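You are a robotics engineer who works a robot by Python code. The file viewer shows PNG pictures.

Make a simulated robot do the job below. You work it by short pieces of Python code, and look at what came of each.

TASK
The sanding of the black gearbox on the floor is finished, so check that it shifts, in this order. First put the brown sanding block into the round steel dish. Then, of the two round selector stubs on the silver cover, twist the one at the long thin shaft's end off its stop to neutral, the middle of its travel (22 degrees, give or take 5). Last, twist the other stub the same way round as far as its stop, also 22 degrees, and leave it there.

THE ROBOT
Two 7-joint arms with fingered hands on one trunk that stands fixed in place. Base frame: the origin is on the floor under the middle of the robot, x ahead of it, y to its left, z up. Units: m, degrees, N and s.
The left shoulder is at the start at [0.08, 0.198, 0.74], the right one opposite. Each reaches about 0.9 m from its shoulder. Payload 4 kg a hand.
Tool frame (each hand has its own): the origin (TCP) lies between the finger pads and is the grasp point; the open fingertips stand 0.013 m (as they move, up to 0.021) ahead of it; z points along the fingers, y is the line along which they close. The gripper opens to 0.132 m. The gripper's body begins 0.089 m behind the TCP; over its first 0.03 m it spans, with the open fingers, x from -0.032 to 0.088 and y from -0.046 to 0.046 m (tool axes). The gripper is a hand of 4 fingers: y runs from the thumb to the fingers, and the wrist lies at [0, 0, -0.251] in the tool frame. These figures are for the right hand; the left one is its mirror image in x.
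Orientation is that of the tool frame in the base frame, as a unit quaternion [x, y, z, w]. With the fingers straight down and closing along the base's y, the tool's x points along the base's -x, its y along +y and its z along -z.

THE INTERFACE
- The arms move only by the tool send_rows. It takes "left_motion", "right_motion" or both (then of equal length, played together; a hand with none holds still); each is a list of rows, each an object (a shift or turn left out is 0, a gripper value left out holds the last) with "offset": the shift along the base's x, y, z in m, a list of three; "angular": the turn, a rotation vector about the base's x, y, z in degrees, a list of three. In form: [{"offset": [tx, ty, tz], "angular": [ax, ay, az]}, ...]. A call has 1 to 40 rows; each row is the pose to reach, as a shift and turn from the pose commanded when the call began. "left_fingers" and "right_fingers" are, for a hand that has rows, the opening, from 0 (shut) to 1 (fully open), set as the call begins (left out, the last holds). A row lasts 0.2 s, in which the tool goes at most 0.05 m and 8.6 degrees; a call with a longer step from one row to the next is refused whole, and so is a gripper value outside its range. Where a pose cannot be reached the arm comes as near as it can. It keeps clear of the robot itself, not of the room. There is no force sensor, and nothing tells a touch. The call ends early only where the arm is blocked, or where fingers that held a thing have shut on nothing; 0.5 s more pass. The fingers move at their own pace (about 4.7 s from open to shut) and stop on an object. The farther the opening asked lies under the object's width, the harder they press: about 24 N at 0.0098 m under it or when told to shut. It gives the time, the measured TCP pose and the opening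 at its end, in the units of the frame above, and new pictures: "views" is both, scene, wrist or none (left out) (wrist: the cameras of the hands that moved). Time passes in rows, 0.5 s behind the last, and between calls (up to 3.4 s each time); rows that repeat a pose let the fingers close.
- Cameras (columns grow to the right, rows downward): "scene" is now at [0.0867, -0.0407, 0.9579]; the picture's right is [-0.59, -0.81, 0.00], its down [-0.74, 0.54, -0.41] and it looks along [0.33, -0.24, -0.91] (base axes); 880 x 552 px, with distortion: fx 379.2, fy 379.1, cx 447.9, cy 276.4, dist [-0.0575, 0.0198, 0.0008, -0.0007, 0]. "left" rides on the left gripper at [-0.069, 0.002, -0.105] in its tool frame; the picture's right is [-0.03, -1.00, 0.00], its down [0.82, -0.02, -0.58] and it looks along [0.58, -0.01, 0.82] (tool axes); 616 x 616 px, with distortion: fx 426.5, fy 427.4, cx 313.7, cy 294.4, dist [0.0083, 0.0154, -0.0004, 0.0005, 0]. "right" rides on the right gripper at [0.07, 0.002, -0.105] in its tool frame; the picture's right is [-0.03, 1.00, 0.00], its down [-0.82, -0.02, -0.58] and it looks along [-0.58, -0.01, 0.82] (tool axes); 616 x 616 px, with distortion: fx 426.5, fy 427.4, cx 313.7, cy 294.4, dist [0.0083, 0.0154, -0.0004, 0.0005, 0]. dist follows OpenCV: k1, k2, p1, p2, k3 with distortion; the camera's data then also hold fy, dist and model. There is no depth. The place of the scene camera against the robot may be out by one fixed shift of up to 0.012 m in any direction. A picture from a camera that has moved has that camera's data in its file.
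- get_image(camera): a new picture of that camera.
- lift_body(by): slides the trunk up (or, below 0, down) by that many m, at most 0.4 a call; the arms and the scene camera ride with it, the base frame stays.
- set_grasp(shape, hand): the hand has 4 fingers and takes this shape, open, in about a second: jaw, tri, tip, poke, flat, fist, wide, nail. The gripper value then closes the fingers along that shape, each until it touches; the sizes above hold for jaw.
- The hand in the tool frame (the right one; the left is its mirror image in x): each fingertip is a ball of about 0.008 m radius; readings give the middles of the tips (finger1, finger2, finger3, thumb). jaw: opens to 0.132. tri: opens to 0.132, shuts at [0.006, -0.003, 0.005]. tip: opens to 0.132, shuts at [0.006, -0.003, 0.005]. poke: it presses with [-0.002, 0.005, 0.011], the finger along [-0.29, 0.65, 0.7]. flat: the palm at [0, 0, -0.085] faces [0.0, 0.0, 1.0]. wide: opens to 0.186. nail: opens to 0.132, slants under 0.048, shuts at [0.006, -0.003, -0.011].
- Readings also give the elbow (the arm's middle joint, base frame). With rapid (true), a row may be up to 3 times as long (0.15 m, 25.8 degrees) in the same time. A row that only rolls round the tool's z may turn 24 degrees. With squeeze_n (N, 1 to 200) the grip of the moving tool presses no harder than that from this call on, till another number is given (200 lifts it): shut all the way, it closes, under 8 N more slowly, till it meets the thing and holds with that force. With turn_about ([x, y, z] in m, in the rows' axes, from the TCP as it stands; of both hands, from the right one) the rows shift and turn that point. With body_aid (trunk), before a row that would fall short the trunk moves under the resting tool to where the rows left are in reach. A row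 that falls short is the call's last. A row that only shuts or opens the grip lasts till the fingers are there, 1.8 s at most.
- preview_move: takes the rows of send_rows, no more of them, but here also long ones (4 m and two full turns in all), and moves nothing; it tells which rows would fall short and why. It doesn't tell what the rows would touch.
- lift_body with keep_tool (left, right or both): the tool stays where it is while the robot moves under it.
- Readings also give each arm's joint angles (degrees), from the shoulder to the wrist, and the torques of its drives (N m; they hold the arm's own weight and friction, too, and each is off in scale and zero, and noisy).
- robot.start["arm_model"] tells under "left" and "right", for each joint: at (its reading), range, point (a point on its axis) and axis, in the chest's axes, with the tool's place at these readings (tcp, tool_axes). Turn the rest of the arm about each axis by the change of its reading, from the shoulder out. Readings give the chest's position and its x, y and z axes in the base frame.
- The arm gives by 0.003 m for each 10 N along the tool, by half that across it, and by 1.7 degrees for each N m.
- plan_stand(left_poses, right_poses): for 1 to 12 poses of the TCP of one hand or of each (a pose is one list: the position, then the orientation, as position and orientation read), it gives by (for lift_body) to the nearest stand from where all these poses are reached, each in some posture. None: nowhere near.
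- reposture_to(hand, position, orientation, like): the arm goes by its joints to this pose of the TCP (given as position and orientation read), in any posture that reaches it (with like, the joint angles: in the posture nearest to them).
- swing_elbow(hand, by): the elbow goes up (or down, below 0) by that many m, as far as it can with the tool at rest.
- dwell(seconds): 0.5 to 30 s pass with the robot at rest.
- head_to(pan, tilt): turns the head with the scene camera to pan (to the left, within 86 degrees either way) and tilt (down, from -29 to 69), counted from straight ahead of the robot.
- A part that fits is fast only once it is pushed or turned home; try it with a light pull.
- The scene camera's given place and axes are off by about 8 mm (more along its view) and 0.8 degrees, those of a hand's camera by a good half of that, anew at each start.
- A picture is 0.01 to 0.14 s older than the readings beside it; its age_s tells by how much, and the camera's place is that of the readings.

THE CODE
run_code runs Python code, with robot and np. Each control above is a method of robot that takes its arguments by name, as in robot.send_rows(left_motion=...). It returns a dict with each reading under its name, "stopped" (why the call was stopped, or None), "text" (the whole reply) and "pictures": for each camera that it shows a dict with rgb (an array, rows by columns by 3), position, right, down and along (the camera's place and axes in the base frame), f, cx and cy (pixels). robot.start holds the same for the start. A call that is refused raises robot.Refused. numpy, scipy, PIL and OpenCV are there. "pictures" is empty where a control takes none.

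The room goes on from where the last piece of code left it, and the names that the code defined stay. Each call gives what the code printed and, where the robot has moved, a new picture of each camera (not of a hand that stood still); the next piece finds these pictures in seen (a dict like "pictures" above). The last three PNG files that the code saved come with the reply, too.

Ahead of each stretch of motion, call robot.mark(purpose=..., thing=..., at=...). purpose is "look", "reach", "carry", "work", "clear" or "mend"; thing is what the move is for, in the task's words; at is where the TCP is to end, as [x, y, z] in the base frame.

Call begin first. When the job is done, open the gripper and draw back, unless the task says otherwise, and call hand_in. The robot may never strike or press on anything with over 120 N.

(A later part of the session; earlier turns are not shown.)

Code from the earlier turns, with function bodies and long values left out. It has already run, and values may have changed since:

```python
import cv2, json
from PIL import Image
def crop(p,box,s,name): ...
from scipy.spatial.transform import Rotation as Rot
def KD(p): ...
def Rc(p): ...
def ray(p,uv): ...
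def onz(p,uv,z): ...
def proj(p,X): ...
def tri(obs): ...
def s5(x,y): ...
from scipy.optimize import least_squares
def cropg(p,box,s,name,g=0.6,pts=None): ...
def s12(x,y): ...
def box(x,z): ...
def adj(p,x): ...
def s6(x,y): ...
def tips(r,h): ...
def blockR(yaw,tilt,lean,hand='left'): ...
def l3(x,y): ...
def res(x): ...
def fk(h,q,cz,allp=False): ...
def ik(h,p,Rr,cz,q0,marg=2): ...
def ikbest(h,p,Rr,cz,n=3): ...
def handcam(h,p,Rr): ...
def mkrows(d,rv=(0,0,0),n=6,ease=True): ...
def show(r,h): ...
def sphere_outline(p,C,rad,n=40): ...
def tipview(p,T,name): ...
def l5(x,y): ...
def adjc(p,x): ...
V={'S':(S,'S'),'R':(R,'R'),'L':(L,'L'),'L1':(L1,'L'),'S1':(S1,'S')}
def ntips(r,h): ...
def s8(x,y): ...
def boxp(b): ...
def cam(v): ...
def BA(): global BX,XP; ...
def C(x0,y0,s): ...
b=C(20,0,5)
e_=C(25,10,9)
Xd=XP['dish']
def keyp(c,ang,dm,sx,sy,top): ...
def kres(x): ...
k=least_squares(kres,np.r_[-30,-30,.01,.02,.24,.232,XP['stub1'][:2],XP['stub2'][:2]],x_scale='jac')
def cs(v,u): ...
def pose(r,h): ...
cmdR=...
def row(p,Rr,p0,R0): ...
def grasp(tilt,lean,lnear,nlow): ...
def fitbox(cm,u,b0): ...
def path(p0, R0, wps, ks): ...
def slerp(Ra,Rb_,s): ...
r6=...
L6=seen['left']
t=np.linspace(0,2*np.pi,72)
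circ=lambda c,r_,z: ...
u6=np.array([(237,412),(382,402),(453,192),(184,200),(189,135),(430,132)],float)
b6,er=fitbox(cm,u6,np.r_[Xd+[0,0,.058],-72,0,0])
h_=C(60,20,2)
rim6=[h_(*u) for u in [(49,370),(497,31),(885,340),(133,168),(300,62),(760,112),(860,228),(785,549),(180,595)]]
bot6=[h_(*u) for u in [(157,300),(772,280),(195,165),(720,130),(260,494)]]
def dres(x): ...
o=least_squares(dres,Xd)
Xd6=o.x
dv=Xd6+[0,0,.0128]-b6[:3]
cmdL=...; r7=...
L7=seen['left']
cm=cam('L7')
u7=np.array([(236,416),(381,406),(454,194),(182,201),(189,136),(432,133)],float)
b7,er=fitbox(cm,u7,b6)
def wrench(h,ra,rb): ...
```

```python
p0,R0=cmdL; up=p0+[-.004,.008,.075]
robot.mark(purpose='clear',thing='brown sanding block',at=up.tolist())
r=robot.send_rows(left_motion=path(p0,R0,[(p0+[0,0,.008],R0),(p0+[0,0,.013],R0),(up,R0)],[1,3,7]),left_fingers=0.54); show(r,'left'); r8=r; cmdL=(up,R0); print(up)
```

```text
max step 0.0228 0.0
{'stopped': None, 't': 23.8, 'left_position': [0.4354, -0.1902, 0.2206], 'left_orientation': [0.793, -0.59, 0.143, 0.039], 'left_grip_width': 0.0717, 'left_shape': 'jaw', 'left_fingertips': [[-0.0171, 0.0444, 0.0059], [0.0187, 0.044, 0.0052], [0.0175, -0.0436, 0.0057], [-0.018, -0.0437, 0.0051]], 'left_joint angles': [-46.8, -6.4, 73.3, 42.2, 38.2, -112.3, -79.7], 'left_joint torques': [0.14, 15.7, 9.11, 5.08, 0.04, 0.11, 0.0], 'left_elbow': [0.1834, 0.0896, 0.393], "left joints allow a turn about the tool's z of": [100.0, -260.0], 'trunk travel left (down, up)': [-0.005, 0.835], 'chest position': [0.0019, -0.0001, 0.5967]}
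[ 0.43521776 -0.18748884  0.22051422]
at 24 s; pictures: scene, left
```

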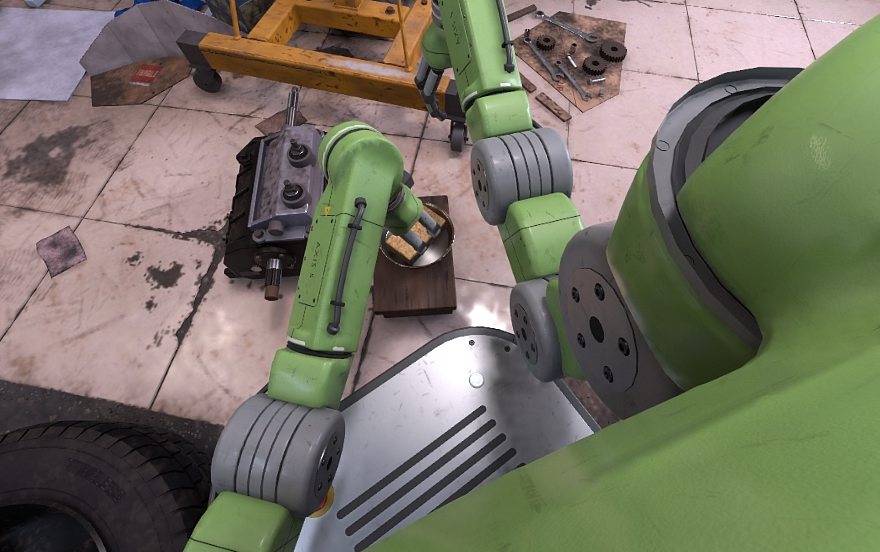

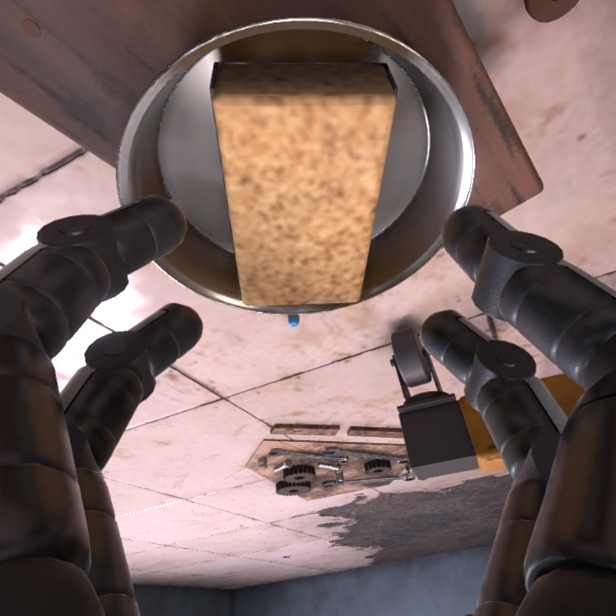

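```python
L8=seen['left']; V['L8']=(L8,'L'); cm=cam('L8')
u8=np.array([(244,306),(359,303),(397,96),(211,96),(216,62),(386,63)],float)
b8,er=fitbox(cm,u8,b6); print(b8.round(4),er)
cropg(L8,(100,5,500,330),3,'a.png',.7,np.vstack([proj(cm,circ(Xd6,.0637,Xd6[2])),proj(cm,circ(Xd6,.0749,Xd6[2]+.0314)),u8]))
# stub dimensions from the close view
c2=cam('L2'); ctr=k.x[8:10]
for nm,us in {'collar top':[e_(425,340),e_(490,275),e_(670,350),e_(800,520),e_(915,760),e_(880,875)],'collar bottom':[e_(610,210),e_(760,285),e_(920,480),e_(1008,720)],'pin top':[e_(72,745),e_(200,770),e_(315,960),e_(290,1000),e_(160,905)],'seal':[e_(420,160),e_(530,22),e_(830,195),e_(1135,800),e_(1040,940)],'boss':[b(213,80),b(450,40),b(650,290),b(728,530),b(650,622)]}.items():
    o=least_squares(lambda x:[np.linalg.norm(onz(c2,u,x[0])[:2]-ctr)-x[1] for u in us],[.235,.012]); print(nm,o.x.round(4),np.abs(o.fun).max().round(4))
```

```text
[  0.4432  -0.2121   0.1508 -72.7532  -0.5147   2.0825] 1.1374607300732578
collar top [0.2354 0.0121] 0.0005
collar bottom [0.23   0.0122] 0.0001
pin top [0.2591 0.0055] 0.0004
seal [0.229  0.0181] 0.0002
boss [0.2277 0.0231] 0.0005
at 24 s; pictures: a.png
```

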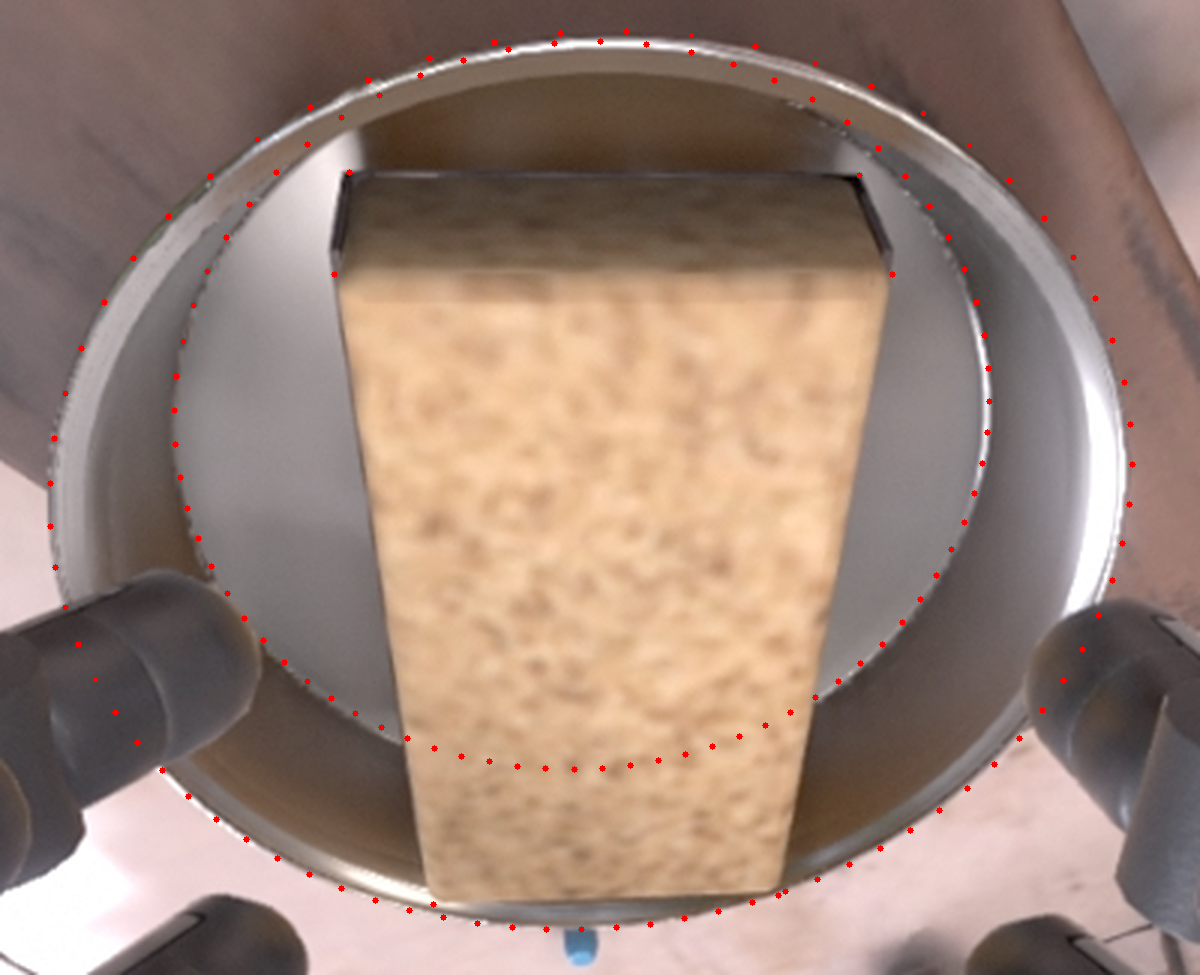

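```python
st1=np.array([.6877,-.1040]); st2=np.array([.6063,-.0544])
def stubpose(c,yaw,zball):
    Rr=blockR(yaw,0,0,'right'); return np.r_[c,zball]-Rr.apply([-.018,0,.005]),Rr
hov=stubpose(st1,-51,.278)
pl,Rl=cmdL; park=(np.array([.41,.13,.30]),Rot.from_euler('z',27,degrees=True)*Rl)
rowsL=path(pl,Rl,[(np.array([.425,-.09,.27]),slerp(Rl,park[1],.3)),(park[0]-[0,.02,0],slerp(Rl,park[1],.94)),park],[4,11,14])
pr,Rr_=cmdR
rowsR=path(pr,Rr_,[(pr+(hov[0]-pr)*[.12,.12,0],slerp(Rr_,hov[1],.15)),(pr+(hov[0]-pr)*[.9,.9,.35],slerp(Rr_,hov[1],.9)),hov],[3,11,14])
pv=robot.preview_move(left_motion=rowsL,right_motion=rowsR); print(pv['text'])
pv2=robot.preview_move(right_motion=[row(*w,pr,Rr_) for w in (hov,stubpose(st1,-51,.2375),stubpose(st1,-27,.2375),stubpose(st1,-27,.28),stubpose(st2,-30,.28),stubpose(st2,-30,.2375),stubpose(st2,-3,.2375))],left_motion=[rowsL[-1]]*7); print(pv2['text'])
if 'every row is in reach' in pv['text'] and 'short' not in pv['text']:
    robot.mark(purpose='reach',thing="selector stub at the long thin shaft's end",at=stubpose(st1,-51,.2375)[0].tolist())
    r=robot.send_rows(left_motion=rowsL,right_motion=rowsR,squeeze_n=200); show(r,'right'); show(r,'left'); r9=r; cmdL=park; cmdR=hov; print(hov[0])
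```

```text
max step 0.0353 3.0
max step 0.037 4.1
every row is in reach
left fingertips at the last pose, as now bent (base frame): [[0.368, 0.11, 0.286], [0.392, 0.085, 0.296], [0.454, 0.146, 0.304], [0.431, 0.172, 0.294]]
right fingertips at the last pose, as now bent (base frame): [[0.683, -0.061, 0.278], [0.706, -0.089, 0.278], [0.668, -0.12, 0.278], [0.646, -0.092, 0.278]]
every row is in reach
left fingertips at the last pose, as now bent (base frame): [[0.368, 0.11, 0.286], [0.392, 0.085, 0.296], [0.454, 0.146, 0.304], [0.431, 0.172, 0.294]]
right fingertips at the last pose, as now bent (base frame): [[0.571, -0.029, 0.238], [0.607, -0.031, 0.238], [0.604, -0.079, 0.238], [0.568, -0.077, 0.238]]
{'stopped': None, 't': 27.0, 'right_position': [0.676, -0.0901, 0.2841], 'right_orientation': [0.432, 0.902, -0.001, -0.001], 'right_grip_width': 0.0323, 'right_shape': 'tri', 'right_fingertips': [[0.0184, 0.0247, 0.005], [-0.0188, 0.0236, 0.0048], [-0.0187, -0.0239, 0.0046], [0.0179, -0.0245, 0.0049]], 'right_joint angles': [-10.3, 51.3, 24.9, 30.7, 128.6, 136.3, 100.1], 'right_joint torques': [1.57, 25.57, 13.21, 6.52, 0.03, 0.28, 0.15], 'right_elbow': [0.3768, -0.1438, 0.4834], "right joints allow a turn about the tool's z of": [80.0, -280.0], 'trunk travel left (down, up)': [-0.005, 0.835], 'chest position': [0.0015, 0.0002, 0.5936]}
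{'stopped': None, 't': 27.0, 'left_position': [0.4104, 0.1295, 0.3015], 'left_orientation': [0.909, -0.39, 0.149, 0.006], 'left_grip_width': 0.0717, 'left_shape': 'jaw', 'left_fingertips': [[-0.0171, 0.0444, 0.0059], [0.0187, 0.044, 0.0052], [0.0175, -0.0436, 0.0057], [-0.018, -0.0437, 0.0051]], 'left_joint angles': [-8.0, -52.9, 92.4, 87.9, 62.5, -144.3, -68.6], 'left_joint torques': [0.12, 4.99, 8.1, 4.95, 0.01, 0.1, 0.02], 'left_elbow': [0.0797, 0.1947, 0.3853], "left joints allow a turn about the tool's z of": [120.0, -240.0], 'trunk travel left (down, up)': [-0.005, 0.835], 'chest position': [0.0015, 0.0002, 0.5936]}
[ 0.67637223 -0.09001137  0.283     ]
at 27 s; pictures: scene, right, left
```

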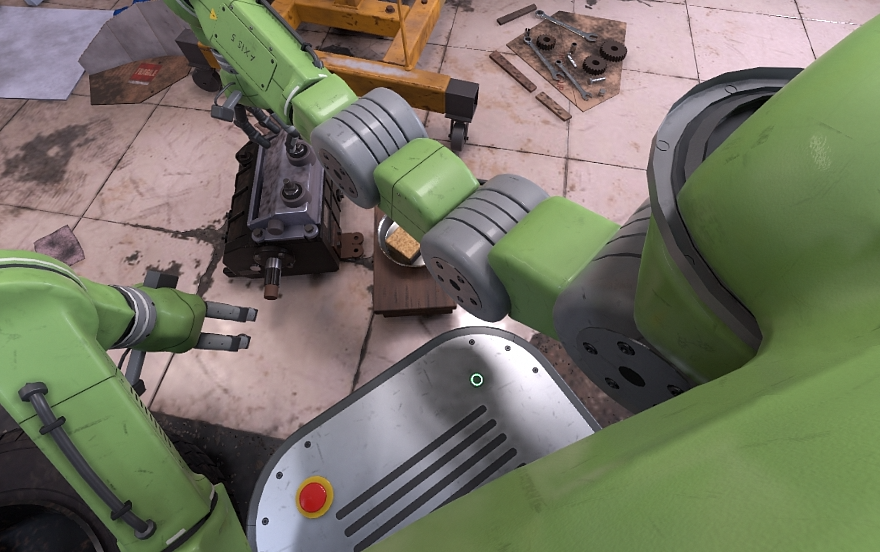

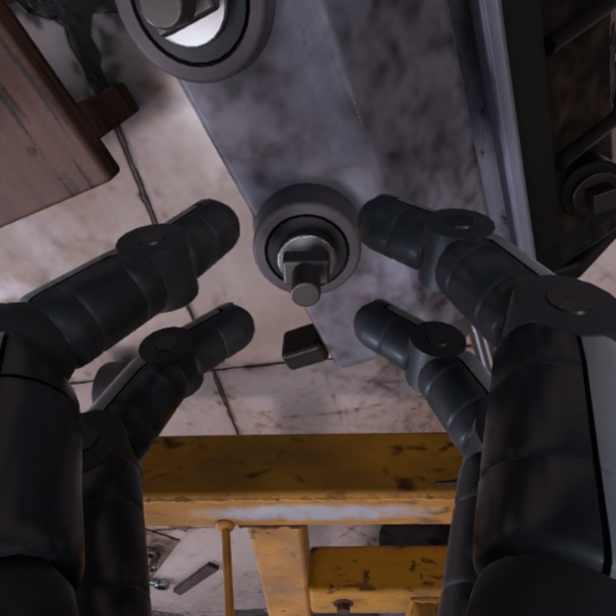

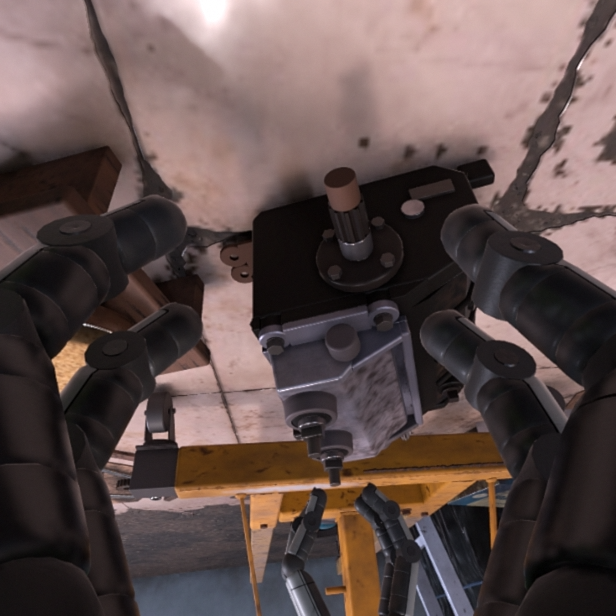

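```python
R9=seen['right'];L9=seen['left'];V['R9']=(R9,'R');V['L9']=(L9,'L')
def stublines(c,ang,dz=0):
    Ls=[circ(c,.0181,.229+dz),circ(c,.0121,.2358+dz),circ(c,.0055,.259+dz)]
    for top in(0,1): Ls.append(np.array([keyp(c,ang,[.0108,.0175,.2443+dz,.2364+dz],sx,sy,top) for sx,sy in[(-1,-1),(-1,1),(1,1),(1,-1),(-1,-1)]]))
    return Ls
def over(v,box,s,name,lines,g=.55,l2=[]):
    cm=cam(v); cropg(cm,box,s,name,g); im=np.array(Image.open(name))
    for u in [proj(cm,Ln) for Ln in lines]+list(l2):
        cv2.polylines(im,[np.round((u+.5-box[:2])*s).astype(np.int32)],False,(255,40,40),1,cv2.LINE_AA)
    Image.fromarray(im).save(name)
over('R9',(195,175,415,365),6,'a.png',stublines(st1,-51),l2=[sphere_outline(cam('R9'),c,.008) for c in tips(r9,'right')])
over('L9',(275,385,405,530),8,'b.png',stublines(st1,-51)+stublines(st2,-30),l2=[sphere_outline(cam('L9'),c,.008) for c in tips(r9,'right')])
cropg(R9,(256,205,356,315),11,'c.png',.55)
```

```text
at 27 s; pictures: a.png, b.png, c.png
```

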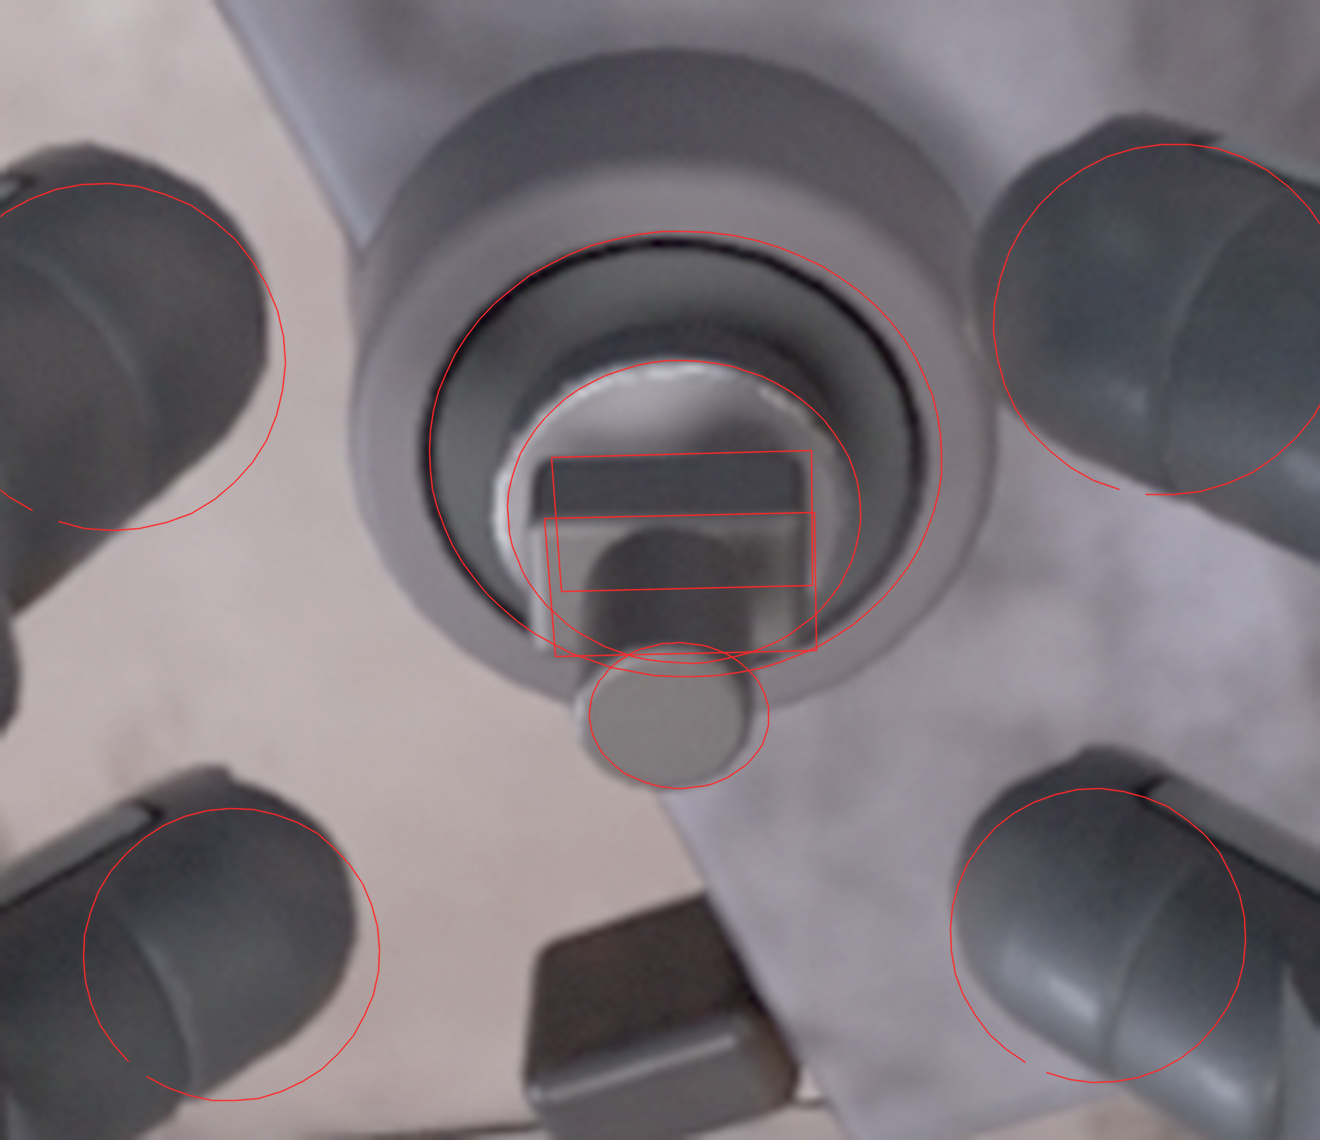

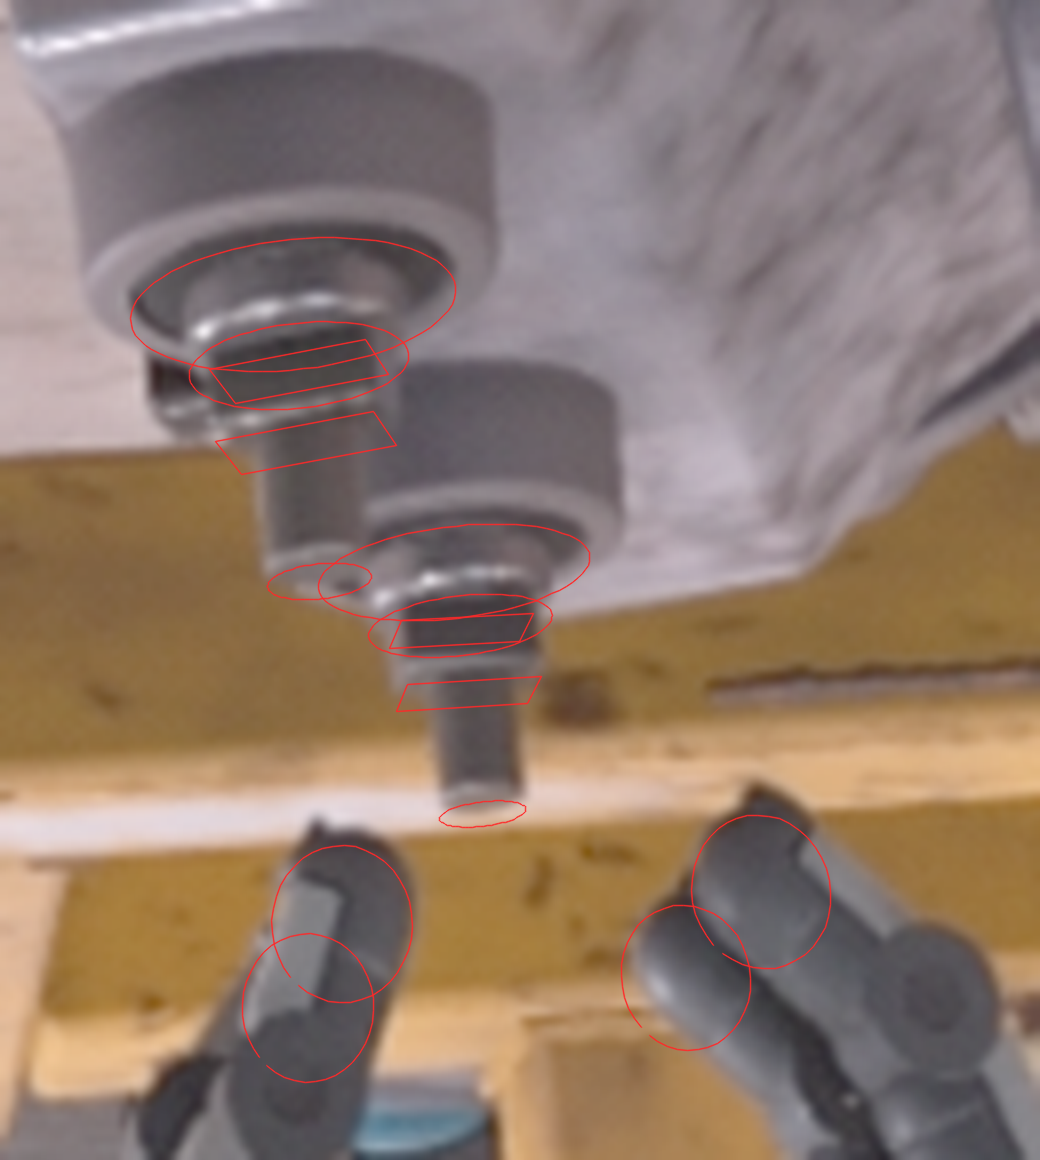

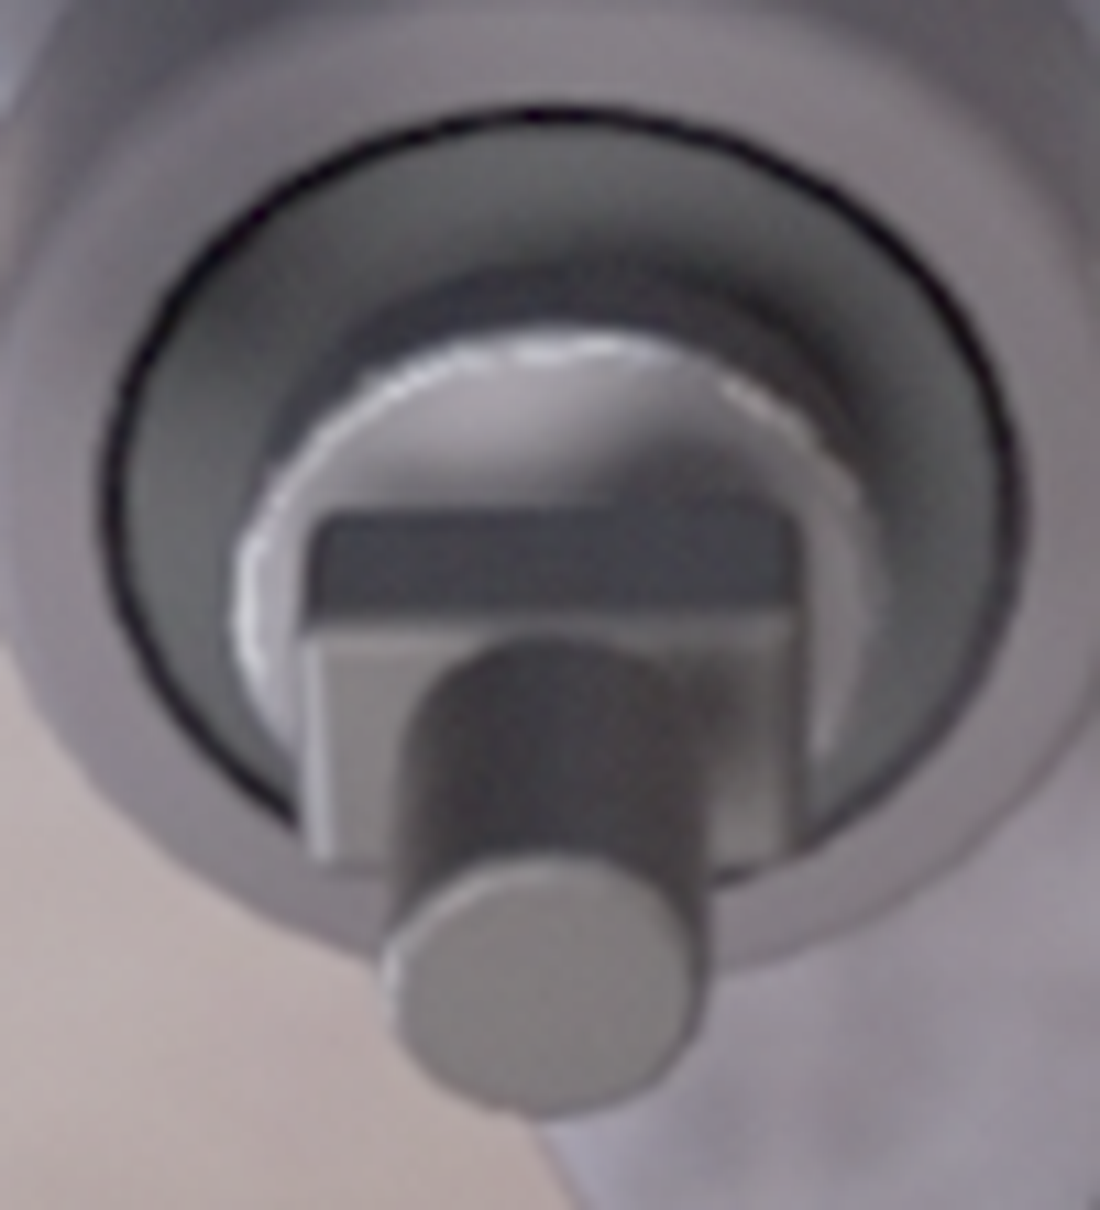

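```python
st1b=st1+.0008*np.array([np.cos(np.radians(-51)),np.sin(np.radians(-51))])
g1=stubpose(st1b,-51,.2382)
r=robot.send_rows(right_motion=mkrows(g1[0]-cmdR[0],n=5)); show(r,'right'); r10=r; cmdR=g1; print(g1[0],tips(r,'right').round(4))
```

```text
{'stopped': None, 't': 28.3, 'right_position': [0.6768, -0.0908, 0.2431], 'right_orientation': [0.432, 0.902, -0.001, -0.001], 'right_grip_width': 0.0323, 'right_shape': 'tri', 'right_fingertips': [[0.0184, 0.0247, 0.005], [-0.0188, 0.0236, 0.0048], [-0.0187, -0.0239, 0.0046], [0.0179, -0.0245, 0.0049]], 'right_joint angles': [-10.2, 51.0, 18.9, 33.0, 133.3, 129.4, 104.6], 'right_joint torques': [1.0, 26.22, 12.99, 6.67, 0.11, 0.16, 0.19], 'right_elbow': [0.3747, -0.1472, 0.4643], "right joints allow a turn about the tool's z of": [70.0, -280.0], 'trunk travel left (down, up)': [-0.005, 0.835], 'chest position': [0.0015, 0.0002, 0.5936]}
[ 0.67687569 -0.09063309  0.2432    ] [[ 0.6845 -0.061   0.2381]
 [ 0.707  -0.0907  0.2382]
 [ 0.6699 -0.1204  0.2385]
 [ 0.6465 -0.0922  0.2383]]
at 28 s; pictures: scene, right
```

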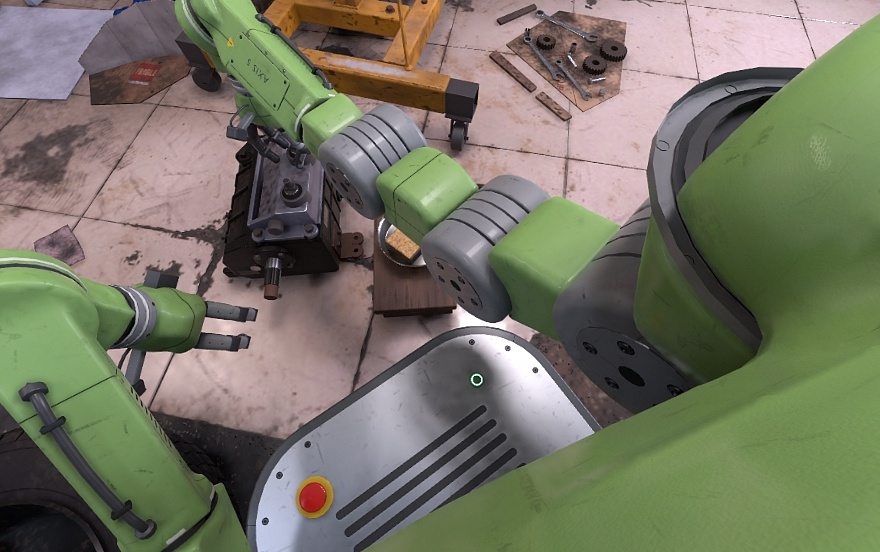

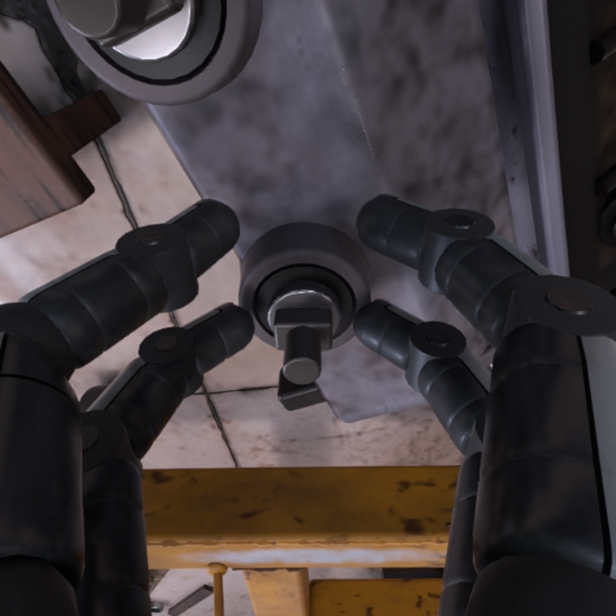

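```python
from scipy.ndimage import map_coordinates, gaussian_filter
def avg(camn,n=4):
    ps=[robot.get_image(camera=camn)['pictures'][camn] for i in range(n)]
    p=dict(ps[-1]); p['rgb']=np.clip(np.mean([q['rgb'].astype(float) for q in ps],0)+.5,0,255).astype(np.uint8); return p
V['R10']=(avg('right'),'R');V['L10']=(avg('left'),'L')
over('R10',(195,240,415,400),6,'a.png',stublines(st1,-51),l2=[sphere_outline(cam('R10'),c,.008) for c in tips(r10,'right')])
over('L10',(275,385,405,500),8,'b.png',[],l2=[sphere_outline(cam('L10'),c,.008)-[0,2.3] for c in tips(r10,'right')])
```

```text
at 28 s; pictures: a.png, b.png
```

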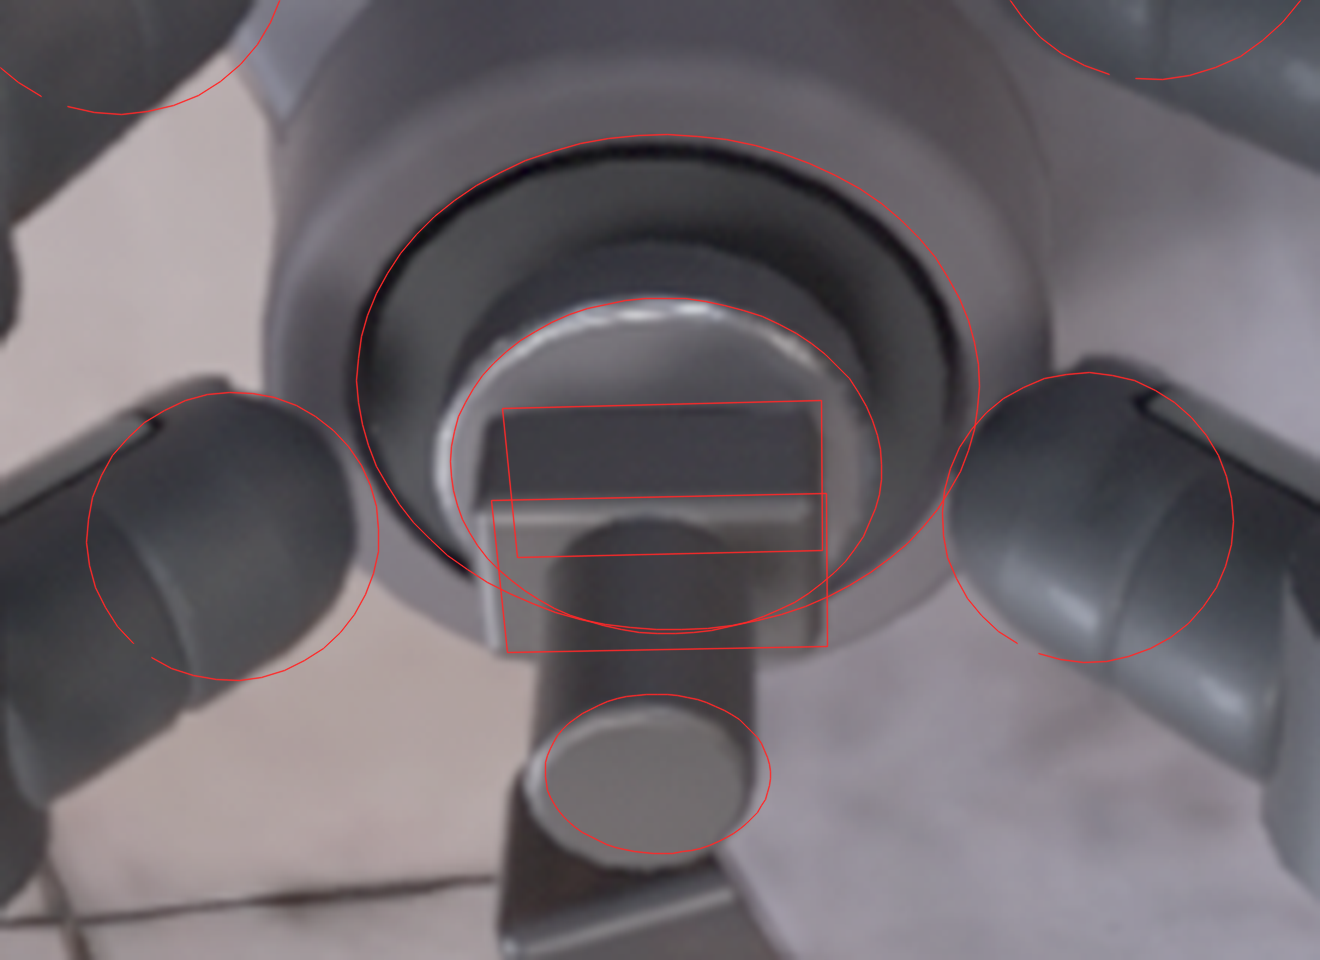

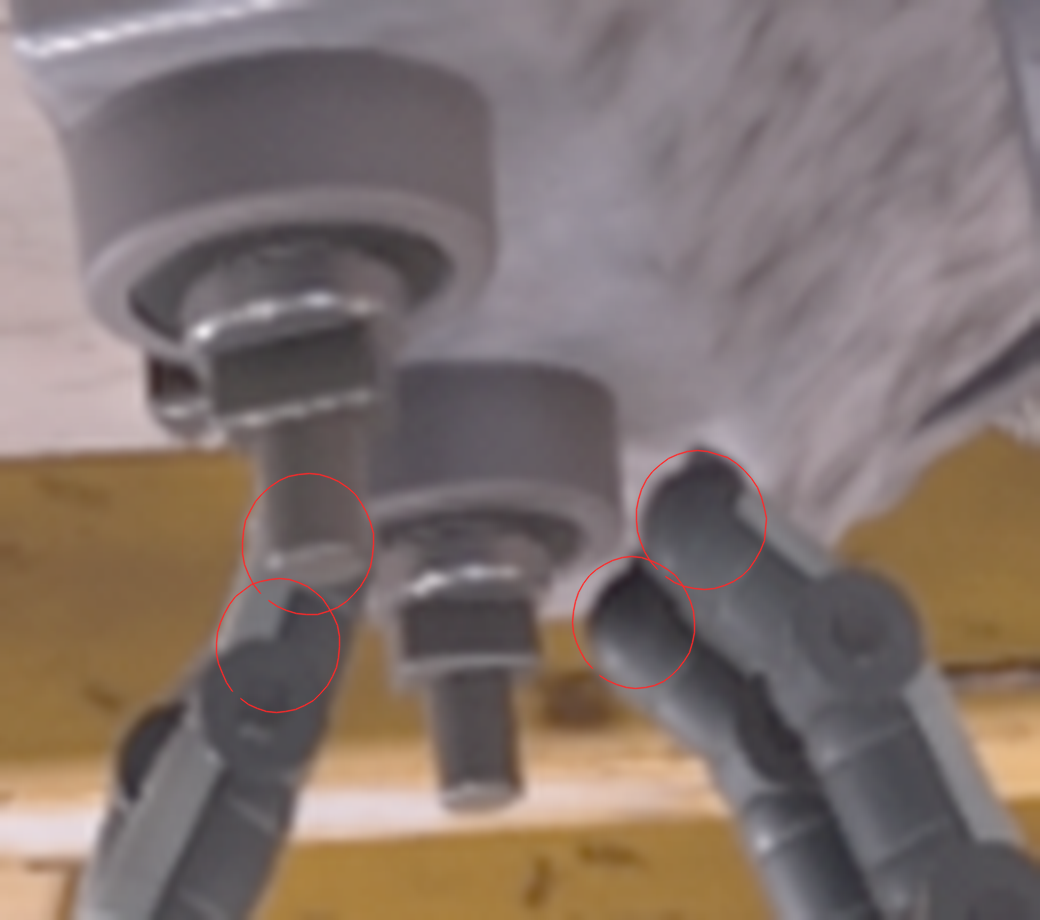

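```python
st1b=st1+.0003*np.array([np.cos(np.radians(-51)),np.sin(np.radians(-51))])
g1=stubpose(st1b,-51,.2376)
r=robot.send_rows(right_motion=mkrows(g1[0]-cmdR[0],n=2),right_fingers=0.095); show(r,'right'); r11=r; cmdR=g1; print(g1[0],tips(r,'right').round(4))
```

```text
{'stopped': None, 't': 30.0, 'right_position': [0.6761, -0.0906, 0.2456], 'right_orientation': [0.431, 0.902, -0.002, 0.002], 'right_grip_width': 0.0119, 'right_shape': 'tri', 'right_fingertips': [[0.0178, 0.0145, 0.0054], [-0.018, 0.0159, 0.0067], [-0.0178, -0.0159, 0.0064], [0.0175, -0.0141, 0.0051]], 'right_joint angles': [-10.2, 50.6, 19.5, 33.3, 133.0, 129.8, 104.4], 'right_joint torques': [1.09, 22.31, 11.36, 5.14, 0.03, 0.34, 0.16], 'right_elbow': [0.3746, -0.1428, 0.4642], "right joints allow a turn about the tool's z of": [70.0, -280.0], 'trunk travel left (down, up)': [-0.005, 0.835], 'chest position': [0.0012, 0.0002, 0.5936]}
[ 0.67656103 -0.09024452  0.2426    ] [[ 0.6762 -0.0677  0.2401]
 [ 0.6998 -0.0947  0.239 ]
 [ 0.6749 -0.1145  0.2393]
 [ 0.6541 -0.0859  0.2404]]
at 30 s; pictures: scene, right
```

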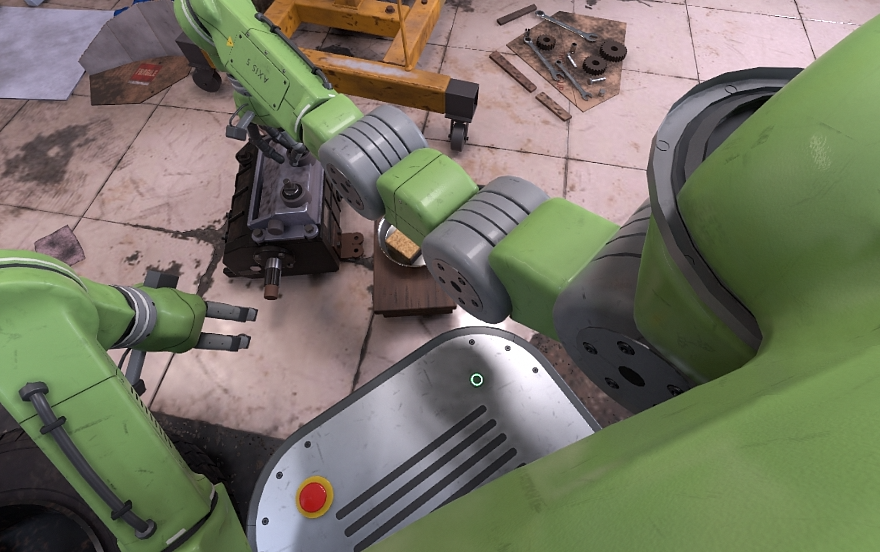

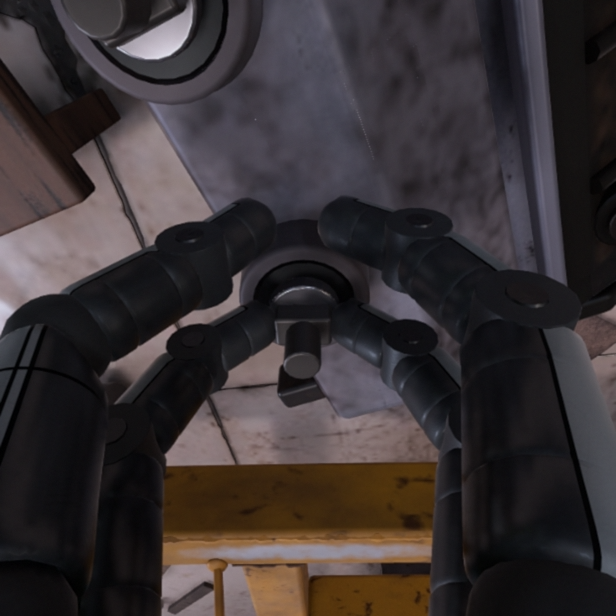

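```python
V['R11']=(avg('right'),'R')
def turnrows(c,y0,y1,z,n,hold=0):
    p0,R0=cmdR; out=[row(*stubpose(c,y0,z),p0,R0)]*hold
    for i in range(1,n+1):
        s=i/n; s=0.5*s+0.5*(3*s*s-2*s**3); out.append(row(*stubpose(c,y0+(y1-y0)*s,z),p0,R0))
    return out
zg=.2386
robot.mark(purpose='work',thing="selector stub at the long thin shaft's end",at=stubpose(st1b,-29,zg)[0].tolist())
r=robot.send_rows(right_motion=turnrows(st1b,-51,-29,zg,8,hold=2),right_fingers=0.035); show(r,'right'); r12=r; cmdR=stubpose(st1b,-29,zg)
V['R12']=(avg('right'),'R')
def topview(v,c,z=.2443,yaw=-30,half=.02,n=600):
    g=np.linspace(-half,half,n); A,B=np.meshgrid(g,g)   # columns: +y of yaw frame, rows: +x
    P=Rot.from_euler('z',yaw,degrees=True).apply(np.c_[B.ravel(),A.ravel(),0*A.ravel()])+np.r_[c,z]
    cm=cam(v); u=proj(cm,P).astype(np.float32).reshape(n,n,2)
    im=cv2.remap(cm['rgb'],u[...,0],u[...,1],cv2.INTER_CUBIC); return (255*np.clip(im/160.,0,1)**.6).astype(np.uint8)
Image.fromarray(np.hstack([topview(v,st1) for v in('R10','R11','R12')])).save('a.png')
yawof=lambda r:np.degrees(np.arctan2(*pose(r,'right')[1].apply([-1,0,0])[[1,0]]))
print(yawof(r11),yawof(r12))
```

```text
{'stopped': None, 't': 32.5, 'right_position': [0.6698, -0.0939, 0.246], 'right_orientation': [0.252, 0.968, -0.002, 0.001], 'right_grip_width': 0.0101, 'right_shape': 'tri', 'right_fingertips': [[0.0181, 0.0057, 0.0009], [-0.018, 0.0142, 0.0055], [-0.0185, -0.0153, 0.0054], [0.0182, -0.0063, 0.0033]], 'right_joint angles': [-9.9, 47.2, 24.7, 32.0, 132.5, 130.5, 81.7], 'right_joint torques': [0.91, 23.69, 11.81, 5.6, 0.09, -0.16, 0.05], 'right_elbow': [0.3701, -0.1509, 0.4612], "right joints allow a turn about the tool's z of": [90.0, -260.0], 'trunk travel left (down, up)': [-0.005, 0.835], 'chest position':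 [0.0011, 0.0002, 0.5936]}
-51.07917748694705 -29.183628648788314
at 32 s; pictures: scene, right, a.png
```

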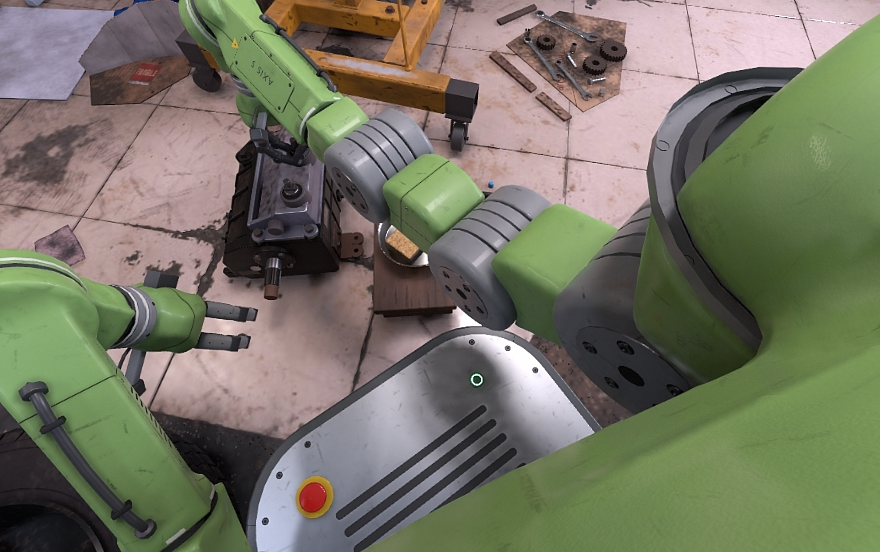

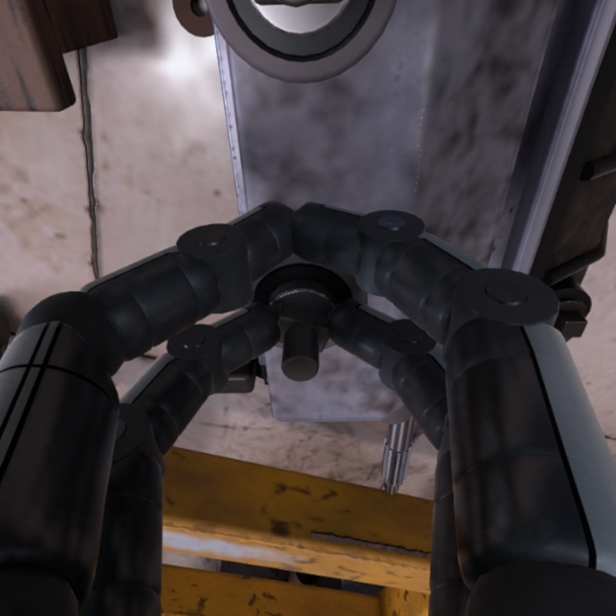

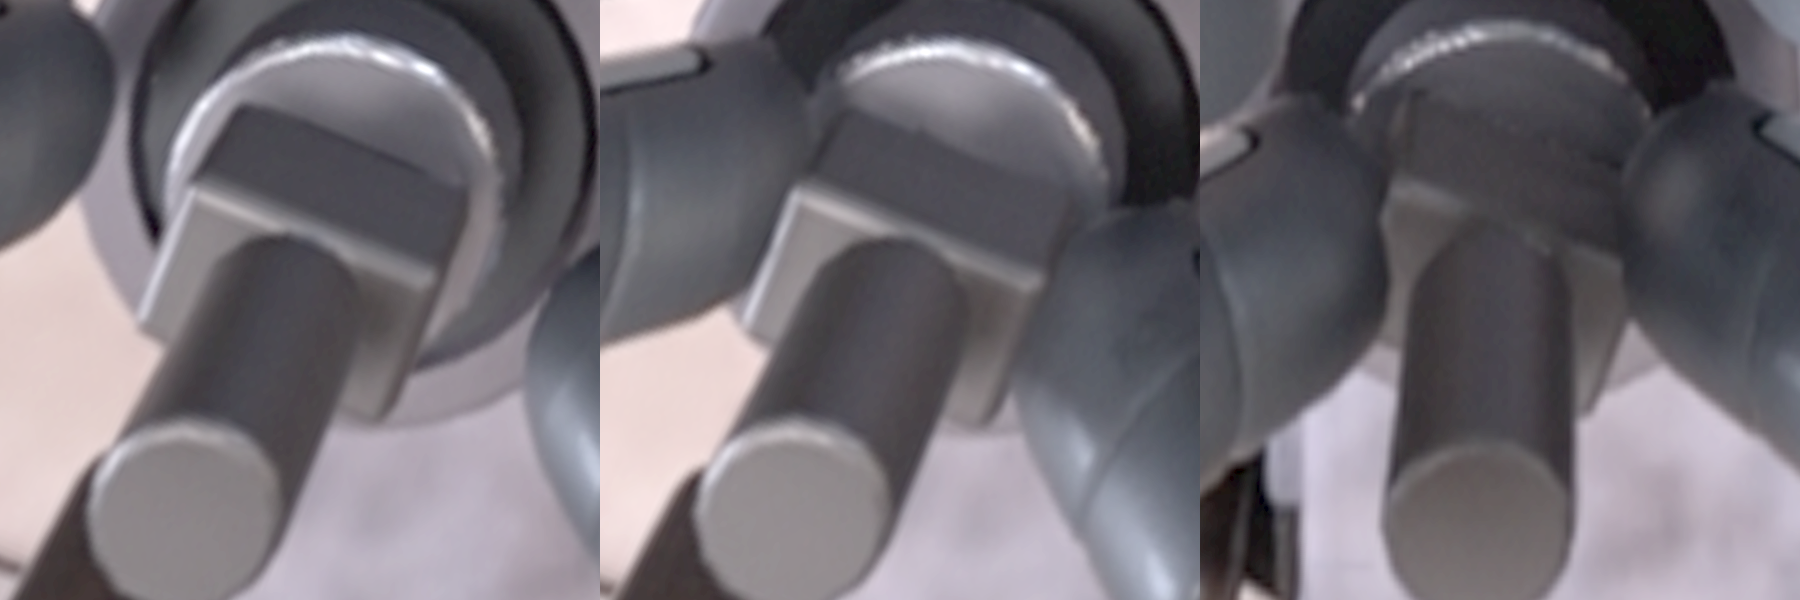

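```python
zg=.2355
robot.mark(purpose='mend',thing="selector stub at the long thin shaft's end",at=stubpose(st1b,-19,zg)[0].tolist())
r=robot.send_rows(right_motion=turnrows(st1b,-29,-19,zg,5,hold=3),right_fingers=0.0); show(r,'right'); r13=r; cmdR=stubpose(st1b,-19,zg)
V['R13']=(avg('right'),'R');V['L13']=(avg('left'),'L')
Image.fromarray(np.hstack([topview(v,st1) for v in('R11','R12','R13')])).save('a.png')
over('L13',(275,385,405,500),8,'b.png',[])
print(yawof(r13),tips(r13,'right').round(4),wrench('right',r10,r13))
```

```text
{'stopped': None, 't': 34.6, 'right_position': [0.6688, -0.0972, 0.2451], 'right_orientation': [0.166, 0.986, -0.002, 0.001], 'right_grip_width': 0.0162, 'right_shape': 'tri', 'right_fingertips': [[0.0185, 0.0109, 0.003], [-0.018, 0.0142, 0.0049], [-0.0185, -0.0153, 0.0054], [0.0175, -0.0117, 0.0032]], 'right_joint angles': [-9.8, 46.2, 26.5, 31.0, 132.5, 130.3, 71.7], 'right_joint torques': [2.23, 19.83, 10.18, 5.12, 0.04, -0.98, 0.06], 'right_elbow': [0.3649, -0.1458, 0.4606], "right joints allow a turn about the tool's z of": [100.0, -250.0], 'trunk travel left (down, up)': [-0.005, 0.835], 'chest position': [0.0009, 0.0006, 0.591]}
-19.11278232976802 [[ 0.6549 -0.0809  0.242 ]
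 [ 0.6905 -0.0897  0.2402]
 [ 0.6813 -0.1177  0.2398]
 [ 0.6484 -0.1025  0.2419]] [11.12  4.26 11.11 -1.23  4.47 -0.17]
at 37 s; pictures: scene, right, a.png, b.png
```

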